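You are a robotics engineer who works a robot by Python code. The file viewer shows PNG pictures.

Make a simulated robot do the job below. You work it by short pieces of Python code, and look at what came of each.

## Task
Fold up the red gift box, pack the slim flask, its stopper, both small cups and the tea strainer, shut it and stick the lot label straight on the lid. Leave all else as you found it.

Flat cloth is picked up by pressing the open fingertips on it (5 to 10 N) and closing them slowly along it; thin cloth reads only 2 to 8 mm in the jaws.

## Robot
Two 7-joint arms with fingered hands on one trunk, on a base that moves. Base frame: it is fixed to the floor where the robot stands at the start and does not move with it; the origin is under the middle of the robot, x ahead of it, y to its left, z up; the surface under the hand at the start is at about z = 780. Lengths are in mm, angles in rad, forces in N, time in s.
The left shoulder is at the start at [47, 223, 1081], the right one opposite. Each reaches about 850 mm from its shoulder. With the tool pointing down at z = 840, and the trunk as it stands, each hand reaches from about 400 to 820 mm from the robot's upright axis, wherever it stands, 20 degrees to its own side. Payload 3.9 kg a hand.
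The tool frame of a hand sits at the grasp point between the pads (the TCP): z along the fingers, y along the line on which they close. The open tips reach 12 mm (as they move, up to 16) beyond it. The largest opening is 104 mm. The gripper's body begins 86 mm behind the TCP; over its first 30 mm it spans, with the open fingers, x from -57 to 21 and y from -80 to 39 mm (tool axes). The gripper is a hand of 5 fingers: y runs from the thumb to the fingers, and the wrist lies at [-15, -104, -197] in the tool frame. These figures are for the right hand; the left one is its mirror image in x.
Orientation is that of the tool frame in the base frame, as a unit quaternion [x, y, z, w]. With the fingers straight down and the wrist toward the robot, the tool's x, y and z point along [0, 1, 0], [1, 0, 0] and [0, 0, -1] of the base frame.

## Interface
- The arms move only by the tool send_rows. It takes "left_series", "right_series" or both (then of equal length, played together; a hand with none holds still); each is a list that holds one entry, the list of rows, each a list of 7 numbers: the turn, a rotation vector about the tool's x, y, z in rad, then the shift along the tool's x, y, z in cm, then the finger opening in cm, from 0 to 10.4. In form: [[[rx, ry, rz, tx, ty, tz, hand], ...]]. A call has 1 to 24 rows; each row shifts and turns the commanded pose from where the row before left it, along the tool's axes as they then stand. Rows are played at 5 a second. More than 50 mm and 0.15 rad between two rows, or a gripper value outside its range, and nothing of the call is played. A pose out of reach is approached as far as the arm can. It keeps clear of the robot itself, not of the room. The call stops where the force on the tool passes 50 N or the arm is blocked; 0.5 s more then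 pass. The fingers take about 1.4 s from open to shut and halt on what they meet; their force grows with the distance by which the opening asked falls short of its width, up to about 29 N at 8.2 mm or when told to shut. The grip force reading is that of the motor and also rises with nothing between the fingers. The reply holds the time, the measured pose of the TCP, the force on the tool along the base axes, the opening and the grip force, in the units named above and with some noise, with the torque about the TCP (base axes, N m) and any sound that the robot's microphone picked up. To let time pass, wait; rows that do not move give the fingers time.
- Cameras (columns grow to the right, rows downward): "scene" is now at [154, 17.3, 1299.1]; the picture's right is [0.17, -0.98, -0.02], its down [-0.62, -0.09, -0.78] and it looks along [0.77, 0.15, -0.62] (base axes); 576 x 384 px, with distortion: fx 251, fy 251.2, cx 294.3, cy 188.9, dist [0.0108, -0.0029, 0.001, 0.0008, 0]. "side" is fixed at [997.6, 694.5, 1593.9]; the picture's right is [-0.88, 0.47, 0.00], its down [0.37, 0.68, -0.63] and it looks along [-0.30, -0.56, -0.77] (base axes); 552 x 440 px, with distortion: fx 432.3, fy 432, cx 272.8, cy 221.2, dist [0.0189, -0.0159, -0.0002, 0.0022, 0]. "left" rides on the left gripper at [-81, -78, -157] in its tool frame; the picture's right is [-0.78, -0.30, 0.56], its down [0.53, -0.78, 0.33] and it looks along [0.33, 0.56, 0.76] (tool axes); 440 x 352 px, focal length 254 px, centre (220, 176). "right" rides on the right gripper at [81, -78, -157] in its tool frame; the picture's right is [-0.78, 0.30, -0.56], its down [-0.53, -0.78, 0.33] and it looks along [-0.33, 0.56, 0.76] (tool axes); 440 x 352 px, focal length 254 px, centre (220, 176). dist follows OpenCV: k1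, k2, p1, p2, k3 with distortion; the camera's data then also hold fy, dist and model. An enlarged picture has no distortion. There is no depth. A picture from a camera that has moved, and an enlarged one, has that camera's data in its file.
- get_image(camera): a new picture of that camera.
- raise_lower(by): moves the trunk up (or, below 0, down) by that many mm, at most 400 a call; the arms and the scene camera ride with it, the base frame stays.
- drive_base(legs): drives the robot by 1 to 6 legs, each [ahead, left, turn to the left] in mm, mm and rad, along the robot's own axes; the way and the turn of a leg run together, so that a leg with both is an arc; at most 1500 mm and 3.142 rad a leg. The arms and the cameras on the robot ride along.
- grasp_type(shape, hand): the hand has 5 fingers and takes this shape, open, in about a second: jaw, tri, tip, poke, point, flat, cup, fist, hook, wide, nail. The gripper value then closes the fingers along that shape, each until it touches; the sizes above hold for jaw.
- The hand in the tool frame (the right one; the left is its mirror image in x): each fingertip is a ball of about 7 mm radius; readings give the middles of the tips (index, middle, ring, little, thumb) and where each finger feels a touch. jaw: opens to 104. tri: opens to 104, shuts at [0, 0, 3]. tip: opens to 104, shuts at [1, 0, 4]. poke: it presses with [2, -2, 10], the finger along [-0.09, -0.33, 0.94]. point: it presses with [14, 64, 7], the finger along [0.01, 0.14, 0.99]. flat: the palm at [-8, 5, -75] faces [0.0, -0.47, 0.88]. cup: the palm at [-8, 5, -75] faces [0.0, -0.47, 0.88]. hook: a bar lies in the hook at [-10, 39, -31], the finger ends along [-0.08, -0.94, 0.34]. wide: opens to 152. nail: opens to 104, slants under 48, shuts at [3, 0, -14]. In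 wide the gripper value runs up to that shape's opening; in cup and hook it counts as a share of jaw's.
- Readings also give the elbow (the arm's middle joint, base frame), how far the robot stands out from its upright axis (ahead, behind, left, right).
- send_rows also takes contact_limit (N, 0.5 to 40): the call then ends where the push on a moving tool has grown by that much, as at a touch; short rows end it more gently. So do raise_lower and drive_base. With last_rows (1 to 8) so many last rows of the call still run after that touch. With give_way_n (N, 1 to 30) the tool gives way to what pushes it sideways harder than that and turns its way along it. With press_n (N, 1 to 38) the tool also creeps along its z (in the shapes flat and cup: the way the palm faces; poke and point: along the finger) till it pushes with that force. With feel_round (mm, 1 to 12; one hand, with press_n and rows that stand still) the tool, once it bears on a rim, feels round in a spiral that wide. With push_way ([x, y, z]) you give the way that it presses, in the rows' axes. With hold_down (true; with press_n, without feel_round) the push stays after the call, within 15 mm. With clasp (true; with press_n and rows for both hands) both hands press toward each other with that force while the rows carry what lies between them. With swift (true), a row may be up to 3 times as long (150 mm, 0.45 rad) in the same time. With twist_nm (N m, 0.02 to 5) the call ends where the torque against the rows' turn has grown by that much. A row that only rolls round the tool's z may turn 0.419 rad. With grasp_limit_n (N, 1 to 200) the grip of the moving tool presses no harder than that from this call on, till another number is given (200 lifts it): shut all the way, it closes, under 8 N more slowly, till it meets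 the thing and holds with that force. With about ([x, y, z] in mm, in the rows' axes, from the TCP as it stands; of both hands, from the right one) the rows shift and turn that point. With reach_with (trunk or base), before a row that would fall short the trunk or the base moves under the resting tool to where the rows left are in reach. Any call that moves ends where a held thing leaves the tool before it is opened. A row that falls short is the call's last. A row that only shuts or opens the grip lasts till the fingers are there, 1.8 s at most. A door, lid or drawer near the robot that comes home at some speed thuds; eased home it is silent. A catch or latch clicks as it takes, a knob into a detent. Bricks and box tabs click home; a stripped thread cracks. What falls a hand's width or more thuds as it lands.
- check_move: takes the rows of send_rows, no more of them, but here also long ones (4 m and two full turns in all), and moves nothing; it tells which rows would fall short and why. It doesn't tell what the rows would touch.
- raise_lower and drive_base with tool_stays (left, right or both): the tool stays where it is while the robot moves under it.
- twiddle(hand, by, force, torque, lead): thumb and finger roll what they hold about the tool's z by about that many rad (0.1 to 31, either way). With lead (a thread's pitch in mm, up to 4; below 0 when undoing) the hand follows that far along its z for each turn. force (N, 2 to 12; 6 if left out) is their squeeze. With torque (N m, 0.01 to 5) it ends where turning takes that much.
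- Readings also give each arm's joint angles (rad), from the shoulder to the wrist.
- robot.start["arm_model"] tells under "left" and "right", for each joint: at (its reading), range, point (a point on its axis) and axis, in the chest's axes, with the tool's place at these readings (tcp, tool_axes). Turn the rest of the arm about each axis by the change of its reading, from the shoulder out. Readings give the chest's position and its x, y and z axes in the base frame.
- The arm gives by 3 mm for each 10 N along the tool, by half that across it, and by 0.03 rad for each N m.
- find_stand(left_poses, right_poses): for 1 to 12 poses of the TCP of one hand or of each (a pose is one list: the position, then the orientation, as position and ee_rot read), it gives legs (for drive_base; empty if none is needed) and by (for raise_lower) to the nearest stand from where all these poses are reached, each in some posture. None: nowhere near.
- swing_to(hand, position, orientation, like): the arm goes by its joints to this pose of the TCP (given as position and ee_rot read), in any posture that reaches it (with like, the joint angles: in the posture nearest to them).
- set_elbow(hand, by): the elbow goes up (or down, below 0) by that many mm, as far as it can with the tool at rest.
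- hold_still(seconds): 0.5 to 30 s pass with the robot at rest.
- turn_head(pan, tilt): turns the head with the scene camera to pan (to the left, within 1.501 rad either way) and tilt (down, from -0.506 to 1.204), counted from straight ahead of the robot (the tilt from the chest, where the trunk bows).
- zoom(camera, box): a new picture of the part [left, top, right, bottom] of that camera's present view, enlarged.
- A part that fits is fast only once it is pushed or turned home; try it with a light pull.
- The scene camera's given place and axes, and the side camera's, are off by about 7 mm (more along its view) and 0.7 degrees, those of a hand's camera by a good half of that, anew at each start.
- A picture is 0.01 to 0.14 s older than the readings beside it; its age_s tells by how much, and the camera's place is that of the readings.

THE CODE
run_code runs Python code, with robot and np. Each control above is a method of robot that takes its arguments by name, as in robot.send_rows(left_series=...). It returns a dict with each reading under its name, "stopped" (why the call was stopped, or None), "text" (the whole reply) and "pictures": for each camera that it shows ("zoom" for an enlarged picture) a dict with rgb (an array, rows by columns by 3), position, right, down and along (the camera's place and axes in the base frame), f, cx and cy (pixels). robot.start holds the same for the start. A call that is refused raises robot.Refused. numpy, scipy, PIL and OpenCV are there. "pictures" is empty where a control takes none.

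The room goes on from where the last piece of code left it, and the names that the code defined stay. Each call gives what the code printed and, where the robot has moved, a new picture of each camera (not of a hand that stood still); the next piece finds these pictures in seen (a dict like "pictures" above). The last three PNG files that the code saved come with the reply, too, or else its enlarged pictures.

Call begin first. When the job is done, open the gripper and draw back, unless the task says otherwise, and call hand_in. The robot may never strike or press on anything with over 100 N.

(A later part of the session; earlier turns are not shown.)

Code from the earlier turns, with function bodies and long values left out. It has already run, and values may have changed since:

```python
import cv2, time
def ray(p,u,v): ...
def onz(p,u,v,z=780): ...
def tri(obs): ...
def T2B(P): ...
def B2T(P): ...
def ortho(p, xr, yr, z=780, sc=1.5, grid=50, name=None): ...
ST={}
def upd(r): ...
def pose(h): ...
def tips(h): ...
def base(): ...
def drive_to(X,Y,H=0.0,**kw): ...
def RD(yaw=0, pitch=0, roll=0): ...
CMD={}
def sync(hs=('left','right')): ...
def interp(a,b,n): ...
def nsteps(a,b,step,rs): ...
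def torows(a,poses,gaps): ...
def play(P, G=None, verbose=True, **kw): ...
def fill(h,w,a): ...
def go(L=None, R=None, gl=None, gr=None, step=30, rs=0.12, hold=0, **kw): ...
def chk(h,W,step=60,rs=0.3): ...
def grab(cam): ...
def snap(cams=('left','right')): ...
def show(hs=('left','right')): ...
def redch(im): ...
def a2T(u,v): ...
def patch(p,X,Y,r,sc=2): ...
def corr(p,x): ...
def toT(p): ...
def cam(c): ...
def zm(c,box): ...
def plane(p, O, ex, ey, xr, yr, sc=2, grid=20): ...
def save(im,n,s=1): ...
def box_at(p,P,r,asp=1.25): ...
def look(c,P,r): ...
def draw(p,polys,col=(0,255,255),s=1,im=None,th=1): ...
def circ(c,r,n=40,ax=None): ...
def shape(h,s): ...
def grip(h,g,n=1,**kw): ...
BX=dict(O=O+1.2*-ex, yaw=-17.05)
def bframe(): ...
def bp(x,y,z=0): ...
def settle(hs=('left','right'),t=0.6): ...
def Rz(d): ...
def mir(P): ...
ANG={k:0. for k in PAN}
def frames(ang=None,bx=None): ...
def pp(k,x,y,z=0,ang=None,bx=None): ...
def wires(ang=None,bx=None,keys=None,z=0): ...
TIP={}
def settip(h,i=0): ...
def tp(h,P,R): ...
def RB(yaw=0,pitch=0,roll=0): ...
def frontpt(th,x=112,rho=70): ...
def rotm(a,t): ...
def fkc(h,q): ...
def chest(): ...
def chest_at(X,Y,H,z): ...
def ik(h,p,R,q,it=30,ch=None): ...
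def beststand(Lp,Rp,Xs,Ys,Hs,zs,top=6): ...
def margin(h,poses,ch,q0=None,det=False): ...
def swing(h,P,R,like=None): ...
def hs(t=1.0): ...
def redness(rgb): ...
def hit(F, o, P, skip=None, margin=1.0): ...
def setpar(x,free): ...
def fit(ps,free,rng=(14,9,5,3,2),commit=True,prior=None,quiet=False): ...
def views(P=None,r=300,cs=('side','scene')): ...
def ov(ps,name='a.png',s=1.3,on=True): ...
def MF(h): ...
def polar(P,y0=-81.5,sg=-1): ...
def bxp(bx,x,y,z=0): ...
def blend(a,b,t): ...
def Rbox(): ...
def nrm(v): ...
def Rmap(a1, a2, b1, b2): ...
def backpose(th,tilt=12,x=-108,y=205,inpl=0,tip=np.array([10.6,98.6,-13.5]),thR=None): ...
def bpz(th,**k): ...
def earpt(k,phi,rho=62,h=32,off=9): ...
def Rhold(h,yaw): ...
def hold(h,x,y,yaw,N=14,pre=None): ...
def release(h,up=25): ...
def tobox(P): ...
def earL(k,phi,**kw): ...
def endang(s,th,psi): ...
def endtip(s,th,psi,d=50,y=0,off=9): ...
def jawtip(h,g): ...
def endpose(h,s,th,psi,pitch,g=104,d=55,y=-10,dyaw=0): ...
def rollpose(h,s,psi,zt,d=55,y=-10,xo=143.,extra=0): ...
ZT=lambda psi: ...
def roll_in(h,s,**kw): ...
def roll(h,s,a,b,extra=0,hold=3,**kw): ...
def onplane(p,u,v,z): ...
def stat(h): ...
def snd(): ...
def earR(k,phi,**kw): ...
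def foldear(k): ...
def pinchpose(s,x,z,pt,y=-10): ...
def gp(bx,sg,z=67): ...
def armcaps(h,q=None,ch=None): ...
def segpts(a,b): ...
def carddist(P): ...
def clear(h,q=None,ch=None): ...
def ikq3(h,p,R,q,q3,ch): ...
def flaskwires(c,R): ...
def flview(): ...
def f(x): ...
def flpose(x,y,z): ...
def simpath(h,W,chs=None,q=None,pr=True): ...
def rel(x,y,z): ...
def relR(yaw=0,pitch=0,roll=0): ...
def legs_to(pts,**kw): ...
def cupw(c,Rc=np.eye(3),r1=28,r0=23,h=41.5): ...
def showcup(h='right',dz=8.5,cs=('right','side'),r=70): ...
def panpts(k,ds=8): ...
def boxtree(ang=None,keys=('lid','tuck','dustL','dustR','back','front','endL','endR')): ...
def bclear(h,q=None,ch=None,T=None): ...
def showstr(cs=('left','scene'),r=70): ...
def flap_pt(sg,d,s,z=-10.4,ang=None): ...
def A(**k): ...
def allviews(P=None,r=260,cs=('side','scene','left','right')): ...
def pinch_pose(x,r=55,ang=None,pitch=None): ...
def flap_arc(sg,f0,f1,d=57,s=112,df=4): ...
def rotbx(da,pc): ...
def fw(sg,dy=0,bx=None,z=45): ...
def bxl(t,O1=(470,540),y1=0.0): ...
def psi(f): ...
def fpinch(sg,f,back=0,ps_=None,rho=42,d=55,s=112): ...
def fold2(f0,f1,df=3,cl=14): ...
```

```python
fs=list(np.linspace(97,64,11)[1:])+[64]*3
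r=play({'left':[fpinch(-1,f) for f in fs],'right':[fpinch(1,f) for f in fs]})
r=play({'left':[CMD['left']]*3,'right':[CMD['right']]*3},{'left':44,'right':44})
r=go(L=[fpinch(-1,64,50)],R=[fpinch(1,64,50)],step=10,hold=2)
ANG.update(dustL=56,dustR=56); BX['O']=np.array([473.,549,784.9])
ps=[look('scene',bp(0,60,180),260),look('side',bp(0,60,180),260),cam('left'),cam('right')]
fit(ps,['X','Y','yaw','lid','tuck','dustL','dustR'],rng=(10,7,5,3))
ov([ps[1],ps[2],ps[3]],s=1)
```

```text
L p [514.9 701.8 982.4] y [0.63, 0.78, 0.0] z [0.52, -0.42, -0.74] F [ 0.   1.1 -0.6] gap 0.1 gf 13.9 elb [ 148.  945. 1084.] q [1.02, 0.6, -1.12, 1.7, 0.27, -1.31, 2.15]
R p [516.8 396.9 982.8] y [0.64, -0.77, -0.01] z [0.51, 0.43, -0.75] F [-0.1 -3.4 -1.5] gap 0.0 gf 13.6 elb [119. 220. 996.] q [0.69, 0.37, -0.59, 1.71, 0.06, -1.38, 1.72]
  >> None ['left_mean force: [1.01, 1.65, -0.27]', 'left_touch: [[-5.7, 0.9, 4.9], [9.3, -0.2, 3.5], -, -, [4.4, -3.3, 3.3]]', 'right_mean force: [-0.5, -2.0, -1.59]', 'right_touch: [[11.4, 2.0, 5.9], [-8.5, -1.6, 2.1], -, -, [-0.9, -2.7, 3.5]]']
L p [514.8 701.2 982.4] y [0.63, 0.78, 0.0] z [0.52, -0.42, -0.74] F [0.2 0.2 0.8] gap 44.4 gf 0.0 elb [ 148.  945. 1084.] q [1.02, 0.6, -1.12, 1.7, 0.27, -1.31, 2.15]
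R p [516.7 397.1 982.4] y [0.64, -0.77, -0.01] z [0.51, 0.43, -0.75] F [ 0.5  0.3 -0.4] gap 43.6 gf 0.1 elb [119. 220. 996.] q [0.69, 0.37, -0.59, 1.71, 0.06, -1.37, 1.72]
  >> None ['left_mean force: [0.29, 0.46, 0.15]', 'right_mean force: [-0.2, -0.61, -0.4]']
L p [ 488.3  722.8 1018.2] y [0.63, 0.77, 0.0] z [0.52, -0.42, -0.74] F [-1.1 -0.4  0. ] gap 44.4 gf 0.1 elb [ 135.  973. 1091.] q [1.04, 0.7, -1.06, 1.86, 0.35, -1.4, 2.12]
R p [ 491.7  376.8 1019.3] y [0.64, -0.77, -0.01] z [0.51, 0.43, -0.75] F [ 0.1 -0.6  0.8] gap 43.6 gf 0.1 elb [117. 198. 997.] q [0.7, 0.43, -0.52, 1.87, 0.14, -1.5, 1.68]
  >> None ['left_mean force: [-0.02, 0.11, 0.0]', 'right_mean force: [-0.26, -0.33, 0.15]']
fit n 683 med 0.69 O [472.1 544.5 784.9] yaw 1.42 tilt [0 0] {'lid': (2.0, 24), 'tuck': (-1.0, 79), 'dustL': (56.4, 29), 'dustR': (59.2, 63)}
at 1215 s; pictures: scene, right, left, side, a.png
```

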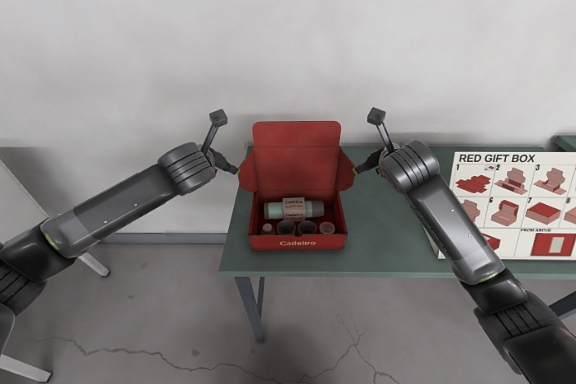

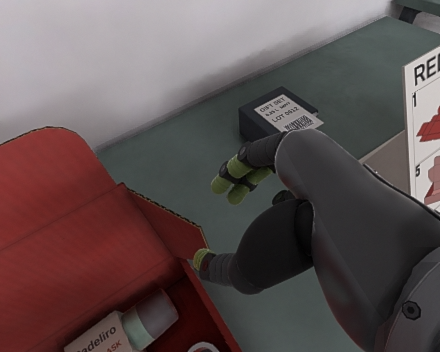

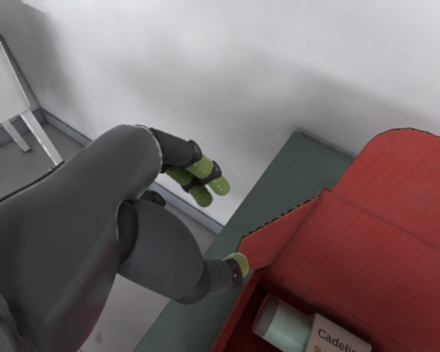

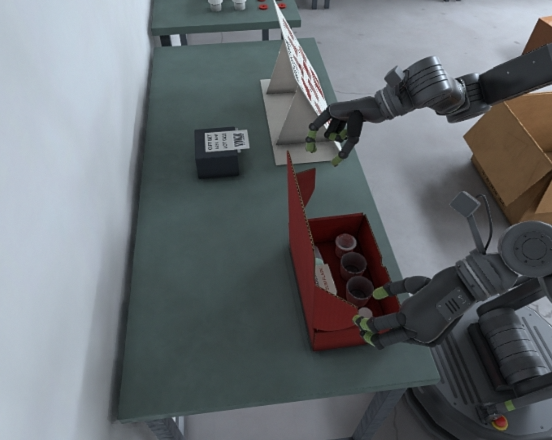

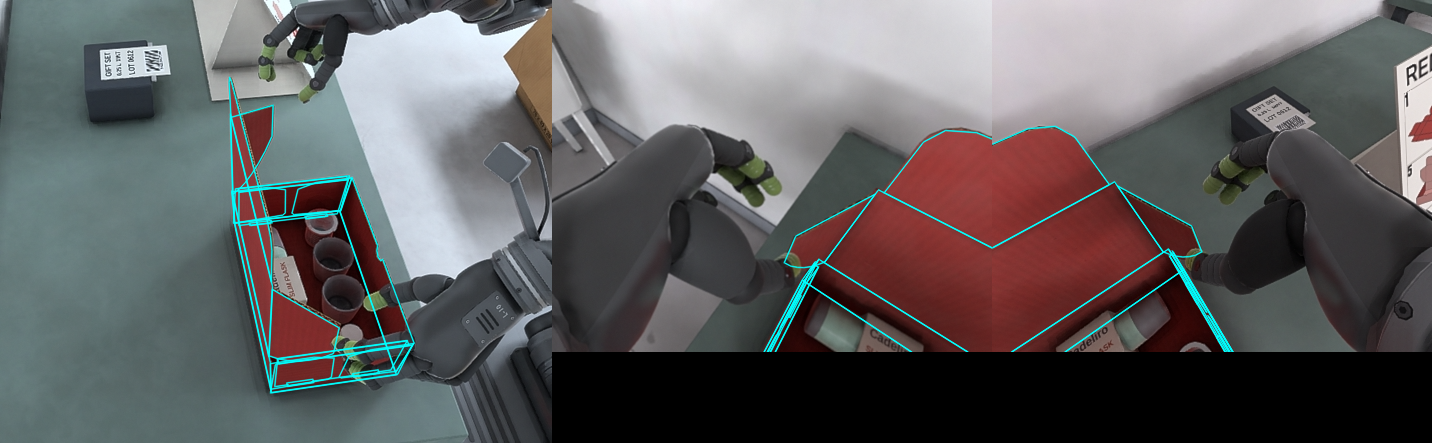

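```python
ANG.update(tuck=0.0,lid=1.6)
def tpitch(f): return 6+(78-6)*(1-(1-np.clip(f,0,100)/100)**1.2)
def tpinch(f,back=0,x=0,r=56,pit=None,lid=None):
    a=A(tuck=f) if lid is None else A(tuck=f,lid=lid)
    c=pp('tuck',x,322+r,-1.5,a); R=RB(0,tpitch(f) if pit is None else pit,0)
    return (c-R@[0,-1.5,3.5+back],R)
WL=[(np.array([400,800,1080.]),RD(20,0,-35))]
WR=[(np.array([440,370,1130.]),RD(-20,0,20)),(tpinch(0,60)[0]+[-20,-60,10],RB(0,0,0)),tpinch(0,45)]
r1=chk('left',WL); r2=chk('right',WR+[tpinch(f) for f in (0,25,50,75,100)])
q,o=simpath('right',WR+[tpinch(f) for f in (0,25,50,75,100)])
if 'every row' in r1['text'] and 'every row' in r2['text']:
    r=go(L=WL,step=25)
    r=go(R=WR,step=25,hold=2); settle()
    r=go(R=[tpinch(0,28)],step=10,hold=2)
    print([tobox(t).round(1) for t in tips('right')], tobox(pp('tuck',0,397,-1.5)))
    P=tpinch(0)[0]; ps=[look('side',P,130),look('scene',P,200),look('right',P,80)]; ov(ps,s=1)
```

```text
left every row is in reach
left fingertips at the last pose, as now bent (base frame): [[691.0, 591.0, 1082.0], [691.0, 606.0, 1071.0], [656.0, 653.0, 1111.0], [654.0, 666.0, 1109.0], [632.0, 600.0, 1077.0]]
right every row is in reach
right fingertips at the last pose, as now bent (base frame): [[687.0, 328.0, 1047.0], [681.0, 312.0, 1047.0], [614.0, 318.0, 1024.0], [604.0, 310.0, 1024.0], [671.0, 324.0, 989.0]]
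[ 440.  370. 1130.] err 0.0 mj 0.63 elb [ 141.   93. 1231.] {'upper': 269, 'fore': 260, 'wrist': 253, 'hand': 158, 'cam': 296}
[ 548.  487. 1153.] err 0.0 mj 0.65 elb [ 227.  268. 1286.] {'upper': 327, 'fore': 317, 'wrist': 323, 'hand': 227, 'cam': 373}
[ 570.  547. 1128.] err 0.0 mj 0.51 elb [ 236.  315. 1268.] {'upper': 333, 'fore': 340, 'wrist': 394, 'hand': 350, 'cam': 460}
[ 575.  547. 1083.] err 0.0 mj 0.51 elb [ 239.  314. 1238.] {'upper': 315, 'fore': 323, 'wrist': 381, 'hand': 357, 'cam': 453}
[ 549.  546. 1079.] err 0.0 mj 0.69 elb [ 231.  257. 1191.] {'upper': 277, 'fore': 288, 'wrist': 380, 'hand': 350, 'cam': 446}
[ 528.  546. 1065.] err 0.0 mj 0.73 elb [ 206.  243. 1099.] {'upper': 251, 'fore': 263, 'wrist': 376, 'hand': 345, 'cam': 443}
[ 515.  546. 1044.] err 0.0 mj 0.69 elb [ 156.  255. 1011.] {'upper': 249, 'fore': 261, 'wrist': 359, 'hand': 342, 'cam': 434}
[ 511.  545. 1019.] err 0.0 mj 0.64 elb [134. 271. 984.] {'upper': 262, 'fore': 272, 'wrist': 334, 'hand': 339, 'cam': 420}
L p [ 396.5  799.6 1080.9] y [0.94, 0.35, 0.0] z [0.2, -0.54, -0.82] F [ 0.7  0.9 -0.3] gap 44.5 gf 0.0 elb [  32. 1071. 1167.] q [1.1, 1.2, -0.94, 2.06, 1.07, -1.04, 1.42]
R p [ 571.8  546.4 1128.3] y [0.99, 0.02, 0.1] z [0.1, -0.0, -0.99] F [-0.3  0.4 -0.1] gap 43.6 gf 0.0 elb [ 237.  345. 1190.] q [1.45, -0.01, -0.86, 0.95, 0.51, -1.46, 0.66]
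  >> None ['left_mean force: [0.29, 0.07, 0.16]', 'right_mean force: [0.8, -0.06, 0.15]']
R p [ 572.   547.5 1110. ] y [0.99, 0.02, 0.1] z [0.1, 0.01, -0.99] F [ 0.4 -0.   0.8] gap 43.6 gf 0.1 elb [ 236.  343. 1177.] q [1.41, 0.0, -0.87, 0.97, 0.5, -1.44, 0.68]
  >> None ['left_mean force: [-0.01, -0.29, 0.04]', 'right_mean force: [-0.05, -0.17, -0.27]']
[array([ -9.5, 129.2, 324.1]), array([  7.1, 129.2, 324.1]), array([ 24.6,  87.3, 378.5]), array([ 36.1,  85.7, 385.5]), array([ -0.6,  70.3, 319. ])] [  0.  102.5 313.3]
at 1222 s; pictures: scene, right, left, side, a.png
```

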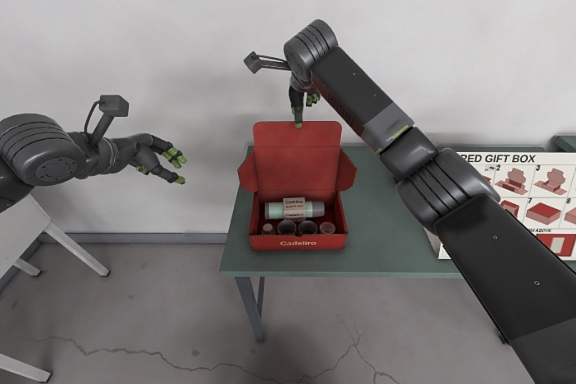

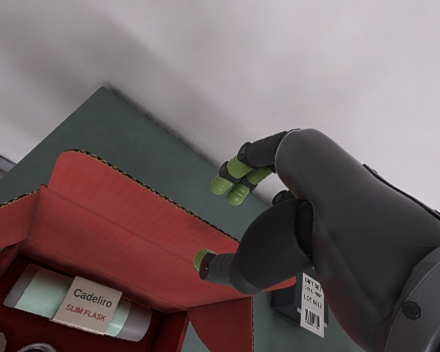

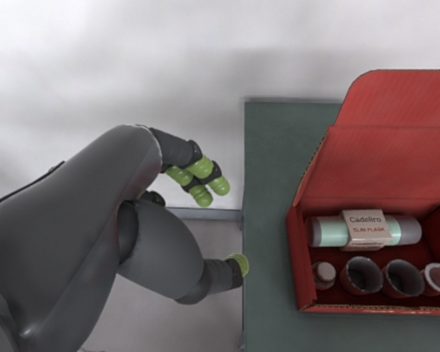

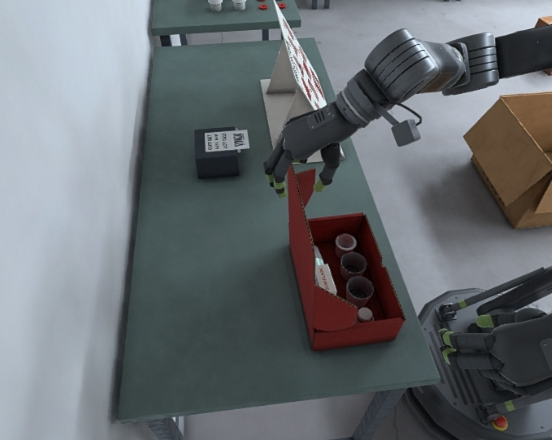

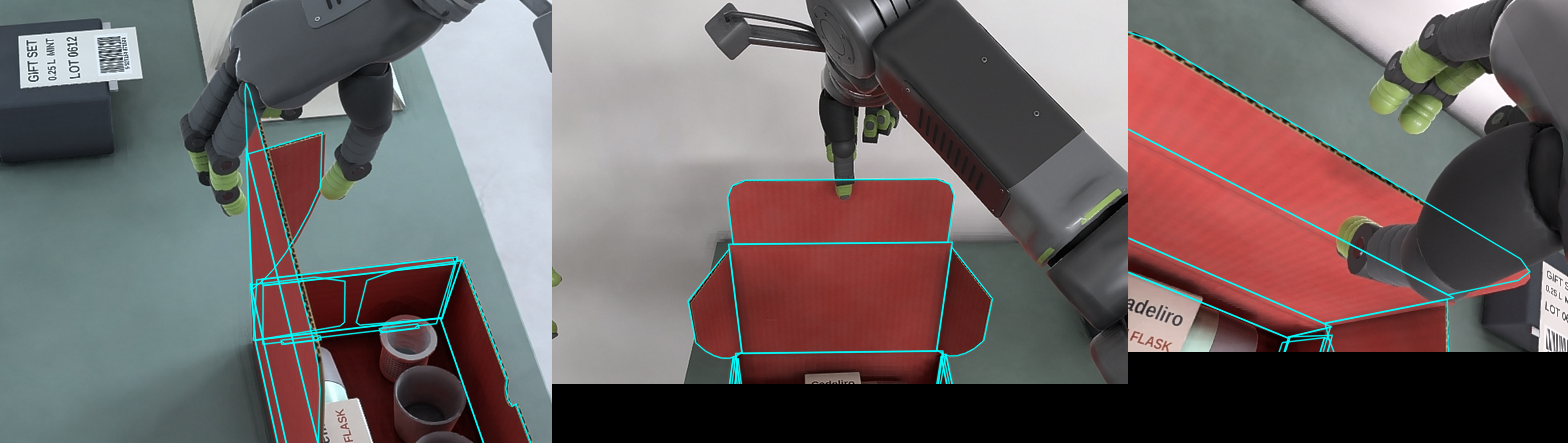

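```python
r=go(R=[tpinch(0)],step=7,hold=1,contact_limit=3)
assert not r['stopped']
r=grip('right',0,n=3,grasp_limit_n=24)
def tpitch2(f): return np.interp(f,[0,6,20,50,100],[6,20,33,53,78])
def tpath(f):
    P,R=tpinch(f,pit=tpitch2(f)); return (P+[0,0,-np.interp(f,[0,15,60,100],[0,4,3,1])],R)
def tfold(f0,f1,df=2.5,cl=24):
    fs=list(np.linspace(f0,f1,max(1,int(abs(f1-f0)/df+.5))+1)[1:])+[f1]*3
    r=play({'right':[tpath(f) for f in fs]},contact_limit=cl)
    ANG.update(tuck=f1)
    ps=[look('scene',bp(0,60,180),260),look('side',bp(0,60,180),260),cam('left'),cam('right')]
    fit(ps,['X','Y','yaw','back','lid','tuck'],rng=(10,7,5,3),commit=False)
    ov([ps[0],ps[1],ps[2]],s=1)
    return r
r=tfold(0,40)
```

```text
R p [ 572.3  546.7 1081. ] y [0.99, 0.02, 0.1] z [0.1, 0.01, -0.99] F [-0.3  0.3 -0.7] gap 43.6 gf 0.0 elb [ 232.  340. 1162.] q [1.38, 0.02, -0.91, 0.98, 0.5, -1.4, 0.7]
R p [ 572.3  546.9 1080.7] y [0.99, 0.03, 0.1] z [0.1, 0.01, -0.99] F [-0.   0.3 -0.3] gap 0.1 gf 24.3 elb [ 232.  341. 1161.] q [1.38, 0.02, -0.91, 0.99, 0.5, -1.39, 0.7]
  >> None ['left_mean force: [-0.04, 0.06, -0.07]', 'right_mean force: [0.02, -0.01, 0.31]', 'right_touch: [[8.5, 0.1, 5.1], [-6.0, -0.1, 1.9], -, -, [1.7, -2.9, 3.7]]']
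R p [ 531.3  547.1 1074. ] y [0.69, 0.01, 0.72] z [0.72, 0.03, -0.69] F [-1.4 -2.2  8. ] gap 0.1 gf 24.2 elb [ 187.  259. 1057.] q [1.02, 0.26, -1.1, 1.65, -0.3, -1.21, 1.21]
  >> None ['left_mean force: [0.03, 0.08, 0.16]', 'right_mean force: [-2.14, -0.9, 8.2]', 'right_touch: [[9.1, 1.8, 3.5], [-6.9, 1.0, 2.8], -, -, [0.3, -1.8, 3.7]]']
fit n 721 med 1.01 O [472.5 545.6 784.9] yaw 1.43 tilt [0 0] {'back': (79.9, 0), 'lid': (13.1, 38), 'tuck': (23.7, 75)}
at 1230 s; pictures: scene, right, side, a.png
```

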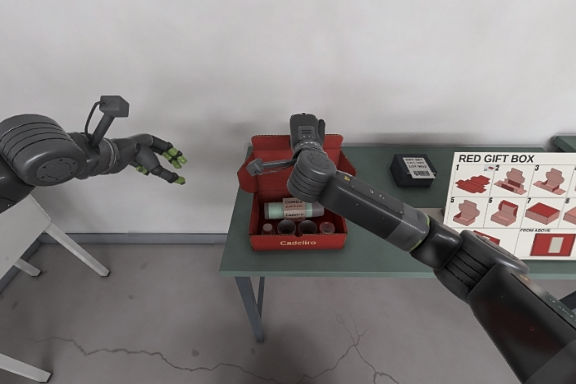

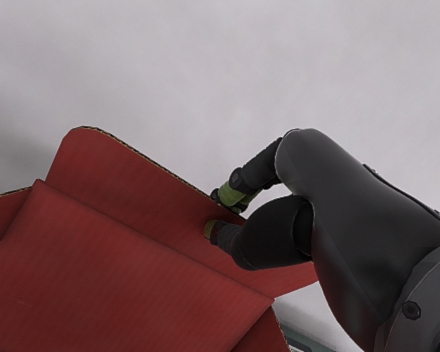

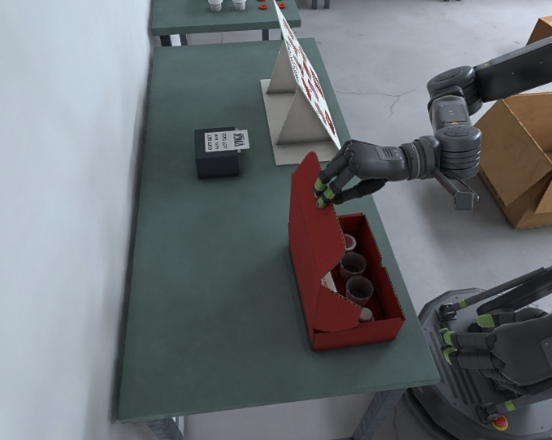

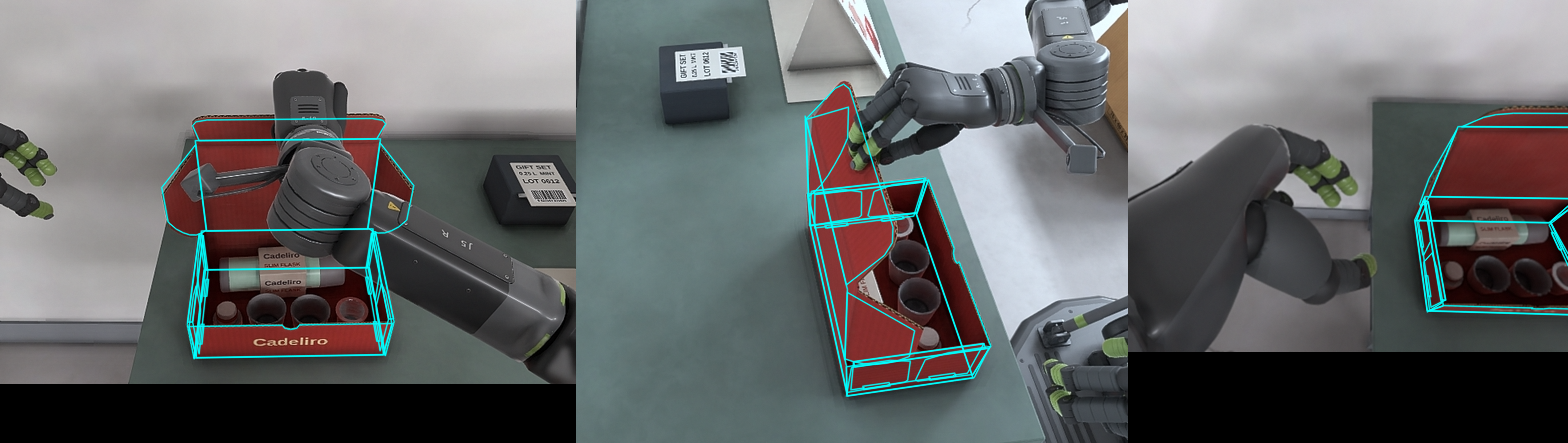

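```python
def tfold(f0,f1,df=2.5,cl=24):
    fs=list(np.linspace(f0,f1,max(1,int(abs(f1-f0)/df+.5))+1)[1:])+[f1]*3
    r=play({'right':[tpath(f) for f in fs]},contact_limit=cl)
    ANG.update(tuck=f1)
    ps=[look('scene',bp(0,60,180),260),look('side',bp(0,60,180),220),cam('left'),cam('right')]
    a,b=fit(ps,['X','Y','yaw','lid','tuck'],rng=(12,8,5,3),commit=False)
    ims=[draw(p,wires(a,b)) for p in ps[:2]]+[ps[1]['rgb']]
    save(np.hstack([cv2.resize(i,(550,440)) for i in ims]),'a.png',1)
    return r
r=tfold(40,75)
```

```text
R p [ 509.   545.5 1045.1] y [0.41, 0.0, 0.91] z [0.91, 0.03, -0.41] F [-1.8 -2.4  6.8] gap 0.1 gf 23.9 elb [ 157.  253. 1013.] q [0.86, 0.3, -1.22, 1.62, -0.89, -1.13, 1.57]
  >> None ['left_mean force: [0.24, -0.2, 0.03]', 'right_mean force: [-1.57, -1.36, 7.03]', 'right_touch: [[8.6, -0.4, 5.2], [-7.3, -0.4, 3.4], -, -, [-0.8, -3.1, 2.7]]']
fit n 721 med 0.98 O [473.  545.8 784.9] yaw 1.39 tilt [0 0] {'lid': (3.5, 41), 'tuck': (69.8, 86)}
at 1234 s; pictures: scene, right, side, a.png
```

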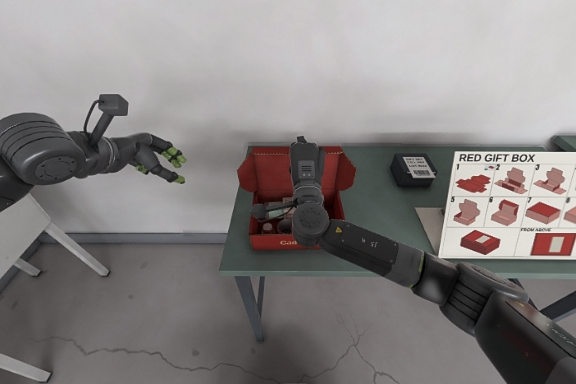

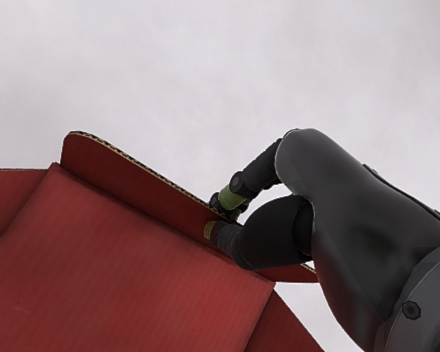

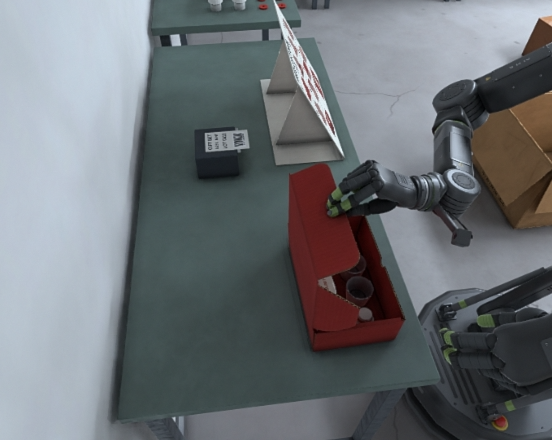

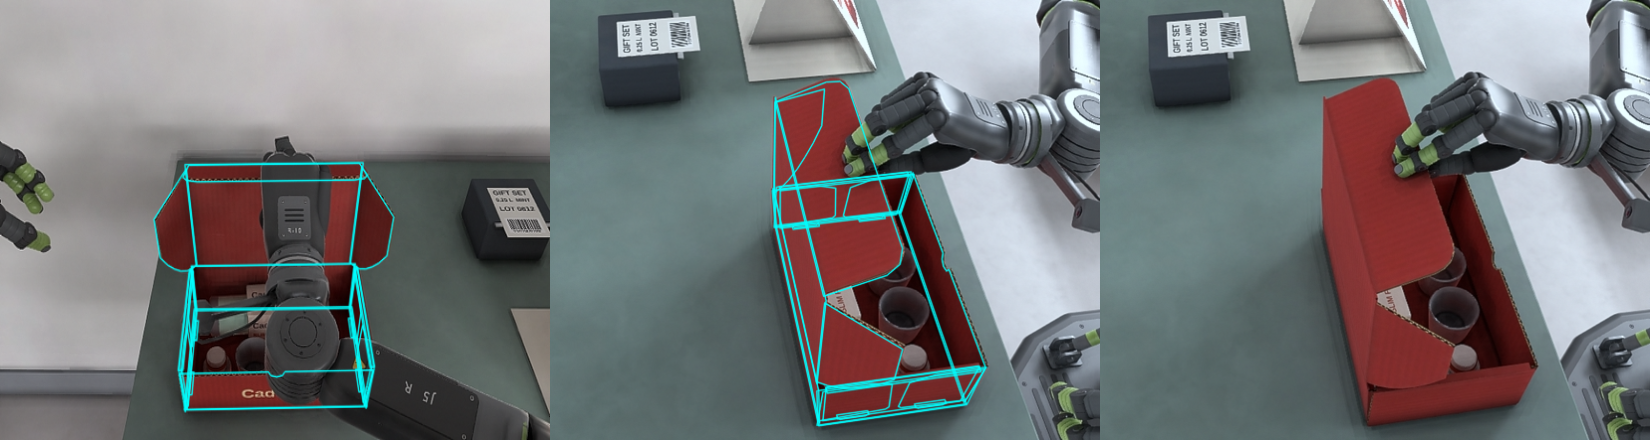

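```python
r=tfold(75,100)
```

```text
R p [ 508.5  545.8 1021.3] y [0.2, -0.0, 0.98] z [0.98, 0.03, -0.2] F [-0.1 -3.5  5.5] gap 0.1 gf 23.5 elb [147. 263. 999.] q [0.82, 0.26, -1.32, 1.43, -1.26, -1.18, 1.89]
  >> None ['left_mean force: [-0.24, 0.01, 0.03]', 'right_mean force: [-1.92, -2.22, 5.98]', 'right_touch: [[9.7, 1.0, 5.5], [-9.2, 0.4, 4.7], -, -, [0.5, -2.7, 1.3]]']
fit n 737 med 0.95 O [473.2 547.  784.9] yaw 1.42 tilt [0 0] {'lid': (2.4, 44), 'tuck': (94.1, 91)}
at 1237 s; pictures: scene, right, side, a.png
```

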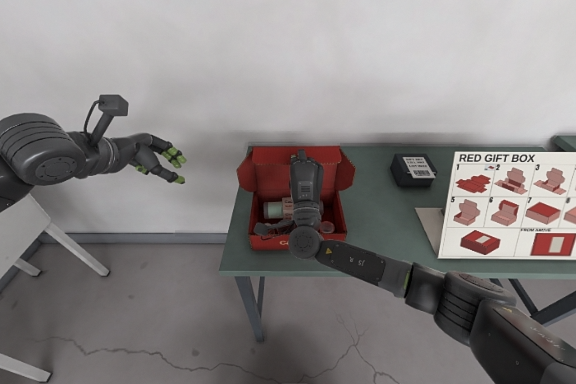

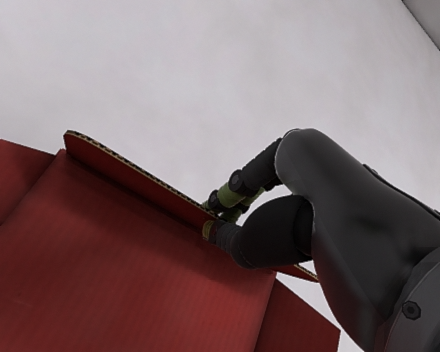

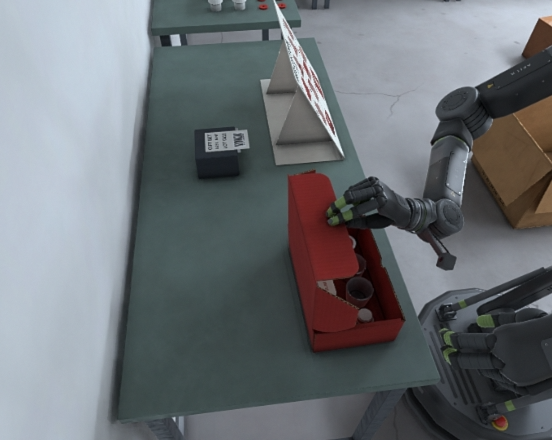

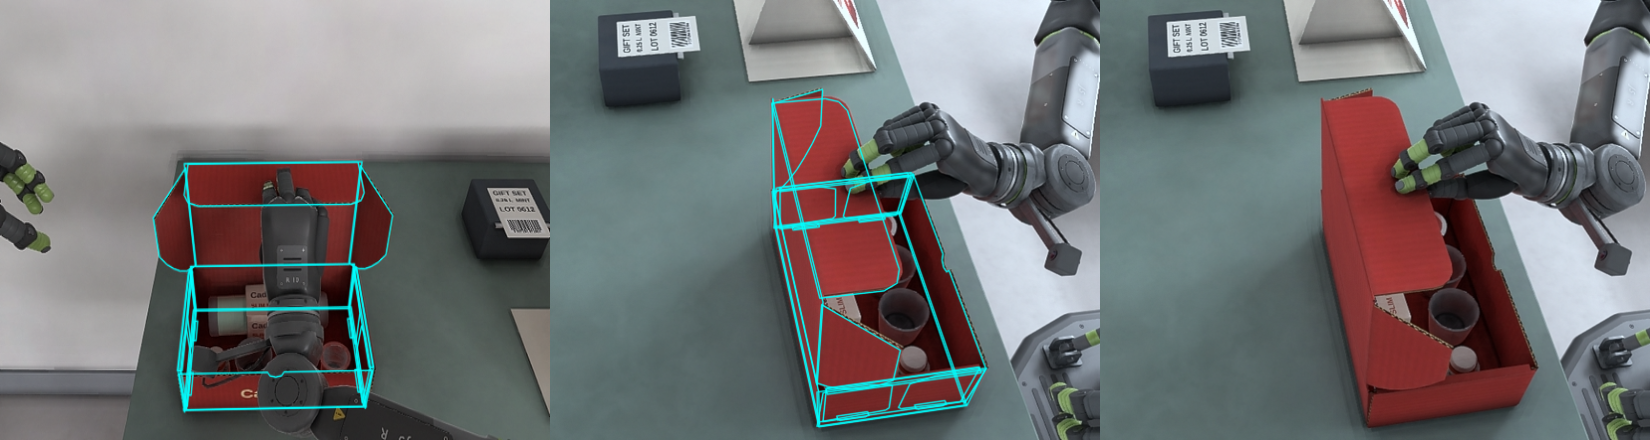

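```python
fs=list(np.linspace(100,62,13)[1:])+[62]*3
r=play({'right':[tpinch(f,pit=tpitch2(f)) for f in fs]})
r=grip('right',44,n=3)
r=go(R=[tpinch(62,55,pit=tpitch2(62))],step=10)
r=go(R=[(np.array([430,400,1100.]),RD(0,30,15))],step=25,hold=2)
ANG.update(tuck=60)
ps=[look('scene',bp(0,60,180),260),look('side',bp(0,60,180),220),cam('left'),cam('right')]
fit(ps,['X','Y','yaw','lid','tuck','dustL','dustR','front'],rng=(10,7,5,3))
ov([ps[0],ps[1],ps[3]],s=1)
```

```text
R p [ 517.7  544.8 1054.2] y [0.51, -0.0, 0.86] z [0.86, 0.02, -0.51] F [ 0.  -0.9  0.4] gap 0.1 gf 24.0 elb [ 167.  253. 1025.] q [0.91, 0.29, -1.18, 1.66, -0.68, -1.15, 1.44]
  >> None ['left_mean force: [-0.03, 0.34, 0.14]', 'right_mean force: [0.38, -0.14, 0.46]', 'right_touch: [[11.5, 0.3, 5.0], [-10.4, 1.3, 3.4], -, -, [-1.7, -3.0, 2.5]]']
R p [ 518.2  546.8 1055.3] y [0.51, 0.01, 0.86] z [0.86, 0.03, -0.51] F [ 0.4 -0.3  0.1] gap 45.0 gf 0.0 elb [ 167.  253. 1025.] q [0.91, 0.29, -1.18, 1.66, -0.68, -1.14, 1.44]
  >> None ['left_mean force: [0.31, 0.18, -0.2]', 'right_mean force: [0.0, -0.45, 0.2]']
R p [ 469.4  544.6 1083.1] y [0.51, 0.01, 0.86] z [0.86, 0.03, -0.51] F [ 0.5 -0.1 -1.2] gap 45.0 gf 0.1 elb [ 157.  246. 1016.] q [0.88, 0.32, -1.16, 1.87, -0.65, -1.28, 1.31]
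R p [ 427.8  400.7 1100. ] y [0.87, -0.13, 0.48] z [0.5, 0.23, -0.84] F [0.  0.5 0.6] gap 45.0 gf 0.0 elb [ 115.  115. 1078.] q [0.91, 0.76, -0.78, 2.18, 0.34, -1.33, 1.21]
  >> None ['left_mean force: [-0.04, -0.09, 0.21]', 'right_mean force: [-0.01, 0.07, -0.12]']
fit n 741 med 0.79 O [475.  544.1 784.9] yaw 1.76 tilt [0 0] {'lid': (3.4, 25), 'tuck': (59.3, 70), 'dustL': (56.7, 33), 'dustR': (59.4, 52), 'front': (86.5, 92)}
at 1246 s; pictures: scene, right, side, a.png
```

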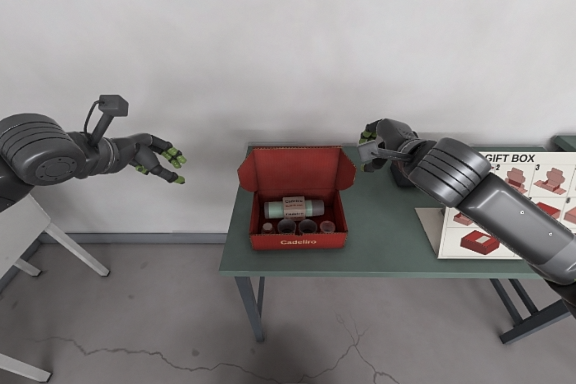

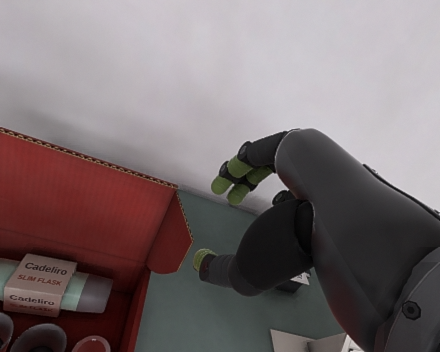

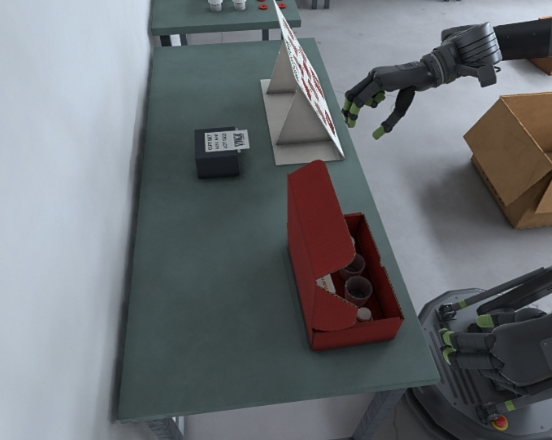

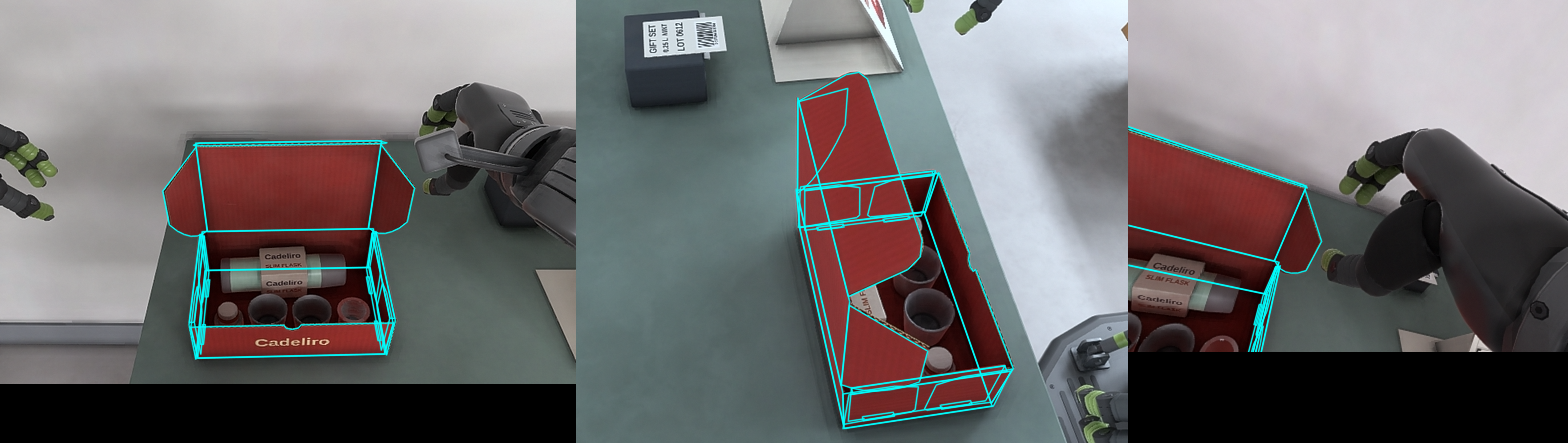

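```python
r=go(L=[(np.array([450,800,1060.]),RB(0,0,-40))],R=[(np.array([450,320,1070.]),RB(0,0,35))],step=25)
shape('left','poke'); shape('right','poke'); settle(); 
T_=[]
for i in range(3):
    settle(t=0.5); T_.append([ST['left_fingertips'][0],ST['right_fingertips'][0]])
T_=np.mean(T_,0); TIP['left']=T_[0]; TIP['right']=T_[1]; print(T_)
DD,SS=30,127
HN={-1:'left',1:'right'}
def RS(sg): return RB(-sg*10,0,sg*42)
def sq(sg,f,off=0,tot=None,back=None,d=None,s=None):
    k='dustR' if sg>0 else 'dustL'; a=A(**{k:f})
    if back is not None: a['back']=back
    if tot is not None: a['lid']=tot-a['back']
    return tp(HN[sg],flap_pt(sg,d or DD,s or SS,-10.4-off,a),RS(sg))
WL=[sq(-1,57,45),sq(-1,57,14)]; WR=[sq(1,59,45),sq(1,59,14)]
rest=lambda sg:[sq(sg,95),sq(sg,95,tot=120,back=89.5),sq(sg,95,tot=155,back=89.5)]
r1=chk('left',WL+rest(-1)); r2=chk('right',WR+rest(1))
q,o=simpath('right',WR+rest(1))
if 'every row' in r1['text'] and 'every row' in r2['text']:
    r=go(L=WL[:1],R=WR[:1],step=20,hold=1); settle()
    r=go(L=WL[1:],R=WR[1:],step=8,hold=2,contact_limit=3); settle()
    ps=[look('scene',bp(0,60,180),260),look('side',bp(0,60,180),220),cam('left'),cam('right')]
    fit(ps,['X','Y','yaw','lid','tuck','dustL','dustR'],rng=(5,3),commit=False)
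    ov([ps[0],ps[2],ps[3]],s=1)
```

```text
L p [ 451.9  801.4 1058.6] y [1.0, 0.02, -0.0] z [0.01, -0.64, -0.77] F [ 0.1  0.3 -0.5] gap 44.5 gf 0.0 elb [  71. 1051. 1148.] q [1.09, 1.05, -0.94, 1.62, 1.57, -0.88, 0.67]
R p [ 447.9  320.7 1069.2] y [1.0, 0.03, -0.0] z [-0.02, 0.58, -0.81] F [0.6 0.3 0. ] gap 45.0 gf 0.2 elb [  92.   76. 1104.] q [0.94, 0.91, -0.62, 1.66, 1.36, -1.14, 0.67]
[[-2.3 -0.2  3.2]
 [ 2.6  0.8  3.5]]
left every row is in reach
left fingertips at the last pose, as now bent (base frame): [[641.0, 471.0, 892.0], [644.0, 512.0, 921.0], [643.0, 530.0, 917.0], [644.0, 543.0, 913.0], [641.0, 497.0, 927.0]]
right every row is in reach
right fingertips at the last pose, as now bent (base frame): [[554.0, 227.0, 890.0], [529.0, 193.0, 920.0], [518.0, 180.0, 915.0], [510.0, 169.0, 911.0], [537.0, 206.0, 925.0]]
[573. 358. 992.] err 0.0 mj 0.96 elb [ 158.  165. 1078.] {'upper': 267, 'fore': 86, 'wrist': 56, 'hand': 72, 'cam': 142}
[557. 384. 993.] err 0.0 mj 0.98 elb [ 151.  162. 1070.] {'upper': 269, 'fore': 112, 'wrist': 81, 'hand': 100, 'cam': 167}
[539. 413. 993.] err 0.0 mj 0.98 elb [ 147.  162. 1063.] {'upper': 270, 'fore': 141, 'wrist': 110, 'hand': 131, 'cam': 196}
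[470. 411. 960.] err 0.0 mj 0.85 elb [  95.  124. 1040.] {'upper': 285, 'fore': 155, 'wrist': 124, 'hand': 138, 'cam': 203}
[432. 409. 892.] err 0.0 mj 0.8 elb [  56.  115. 1016.] {'upper': 314, 'fore': 170, 'wrist': 140, 'hand': 144, 'cam': 215}
L p [565.4 735.6 992. ] y [0.98, 0.21, -0.0] z [0.13, -0.66, -0.74] F [ 0.5 -0.5  0.2] gap 0.0 gf 0.1 elb [ 152.  966. 1110.] q [1.13, 0.68, -1.05, 1.24, 1.26, -0.73, 0.87]
R p [571.9 356.5 991.6] y [0.99, -0.13, 0.01] z [0.1, 0.67, -0.74] F [ 0.1  0.4 -0.1] gap 0.1 gf 0.1 elb [ 160.  164. 1074.] q [0.99, 0.57, -0.67, 1.14, 1.21, -0.9, 0.58]
L p [548.8 707.4 993.4] y [0.98, 0.21, 0.0] z [0.14, -0.66, -0.74] F [0.1 0.3 0.6] gap 0.0 gf 0.1 elb [ 146.  973. 1107.] q [1.11, 0.69, -1.06, 1.36, 1.13, -0.74, 1.04]
R p [559.6 386.5 992.3] y [0.99, -0.14, -0.0] z [0.09, 0.66, -0.75] F [ 0.1 -0.3  0.5] gap 0.1 gf 0.0 elb [ 153.  162. 1068.] q [0.98, 0.58, -0.73, 1.26, 1.12, -0.9, 0.74]
  >> None ['left_mean force: [0.2, -0.37, -0.02]', 'right_mean force: [0.31, 0.04, 0.1]']
fit n 607 med 0.62 O [475.3 544.  784.9] yaw 1.93 tilt [0 0] {'lid': (3.7, 31), 'tuck': (58.1, 79), 'dustL': (57.7, 24), 'dustR': (58.7, 27)}
at 1259 s; pictures: scene, right, left, side, a.png
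```

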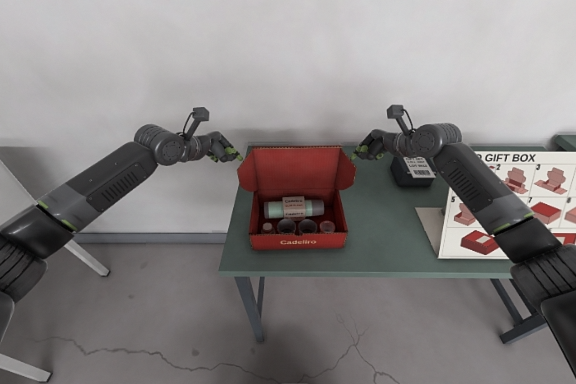

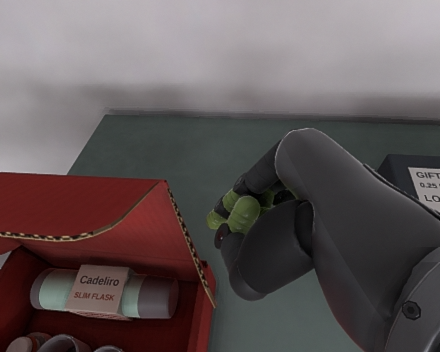

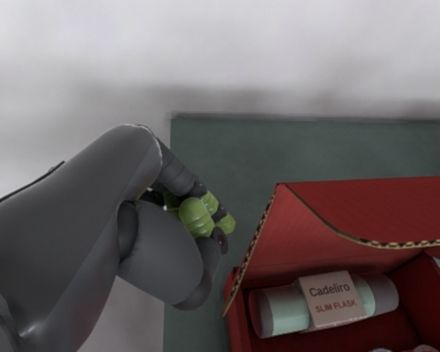

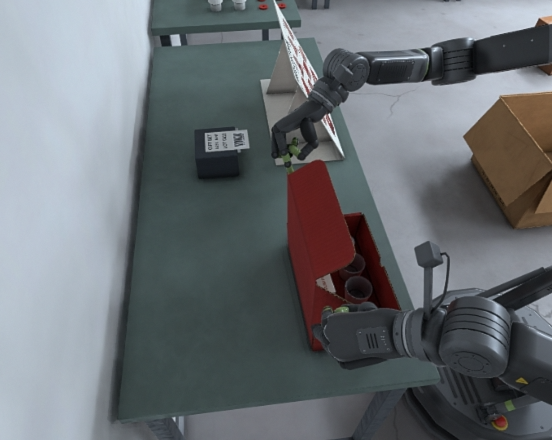

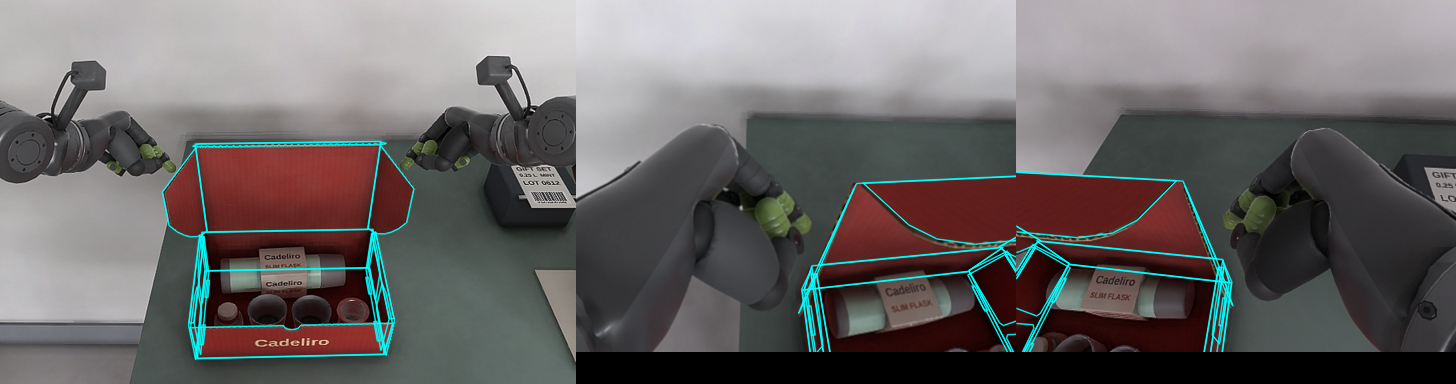

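```python
def meas(free=('X','Y','yaw','lid','dustL','dustR'),rng=(8,5,3),commit=False,show_=(0,2,3),c=None,r=240):
    c=bp(0,30,150) if c is None else c
    ps=[look('scene',c,r),look('side',c,r),cam('left'),cam('right')]
    a,b=fit(ps,list(free),rng=rng,commit=commit)
    ims=[draw(ps[i],wires(a,b,keys=['lid','tuck','dustL','dustR','front','stripL','stripR'])) for i in show_]
    save(np.hstack([cv2.resize(i,(550,440)) for i in ims]),'a.png',1)
    return ps,a,b
seq=[(58,o) for o in (10,6,3,0)]+[(f,-np.interp(f,[58,92],[0,2.5])) for f in np.linspace(58,92,11)[1:]]
seq+= [seq[-1]]*3
r=play({'left':[sq(-1,f,o) for f,o in seq],'right':[sq(1,f,o) for f,o in seq]},contact_limit=14)
print(tobox(tips('left')[0]),tobox(tips('right')[0]))
ANG.update(dustL=90,dustR=90)
ps,a,b=meas()
```

```text
L p [531.7 680.1 992.7] y [0.98, 0.2, 0.0] z [0.13, -0.65, -0.75] F [0.5 2.8 0. ] gap 0.0 gf 0.1 elb [ 147.  969. 1106.] q [1.11, 0.68, -1.09, 1.46, 1.03, -0.76, 1.17]
R p [537.9 412.2 995.4] y [0.99, -0.14, 0.0] z [0.1, 0.66, -0.74] F [ 0.1 -2.5  1.4] gap 0.1 gf 0.1 elb [ 143.  159. 1061.] q [0.93, 0.59, -0.73, 1.4, 1.04, -0.91, 0.87]
  >> None ['left_mean force: [0.61, 3.23, -0.05]', 'left_touch: [[-5.1, 4.1, 10.3], -, -, -, -]', 'right_mean force: [-0.33, -2.79, -0.63]', 'right_touch: [[5.1, 3.6, 10.0], -, -, -, -]']
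[-130.5   62.5  206.9] [129.7  60.4 209.7]
fit n 656 med 0.7 O [474.9 543.7 784.9] yaw 2.01 tilt [0 0] {'lid': (4.8, 22), 'dustL': (89.7, 34), 'dustR': (87.5, 51)}
at 1263 s; pictures: scene, right, left, side, a.png
```

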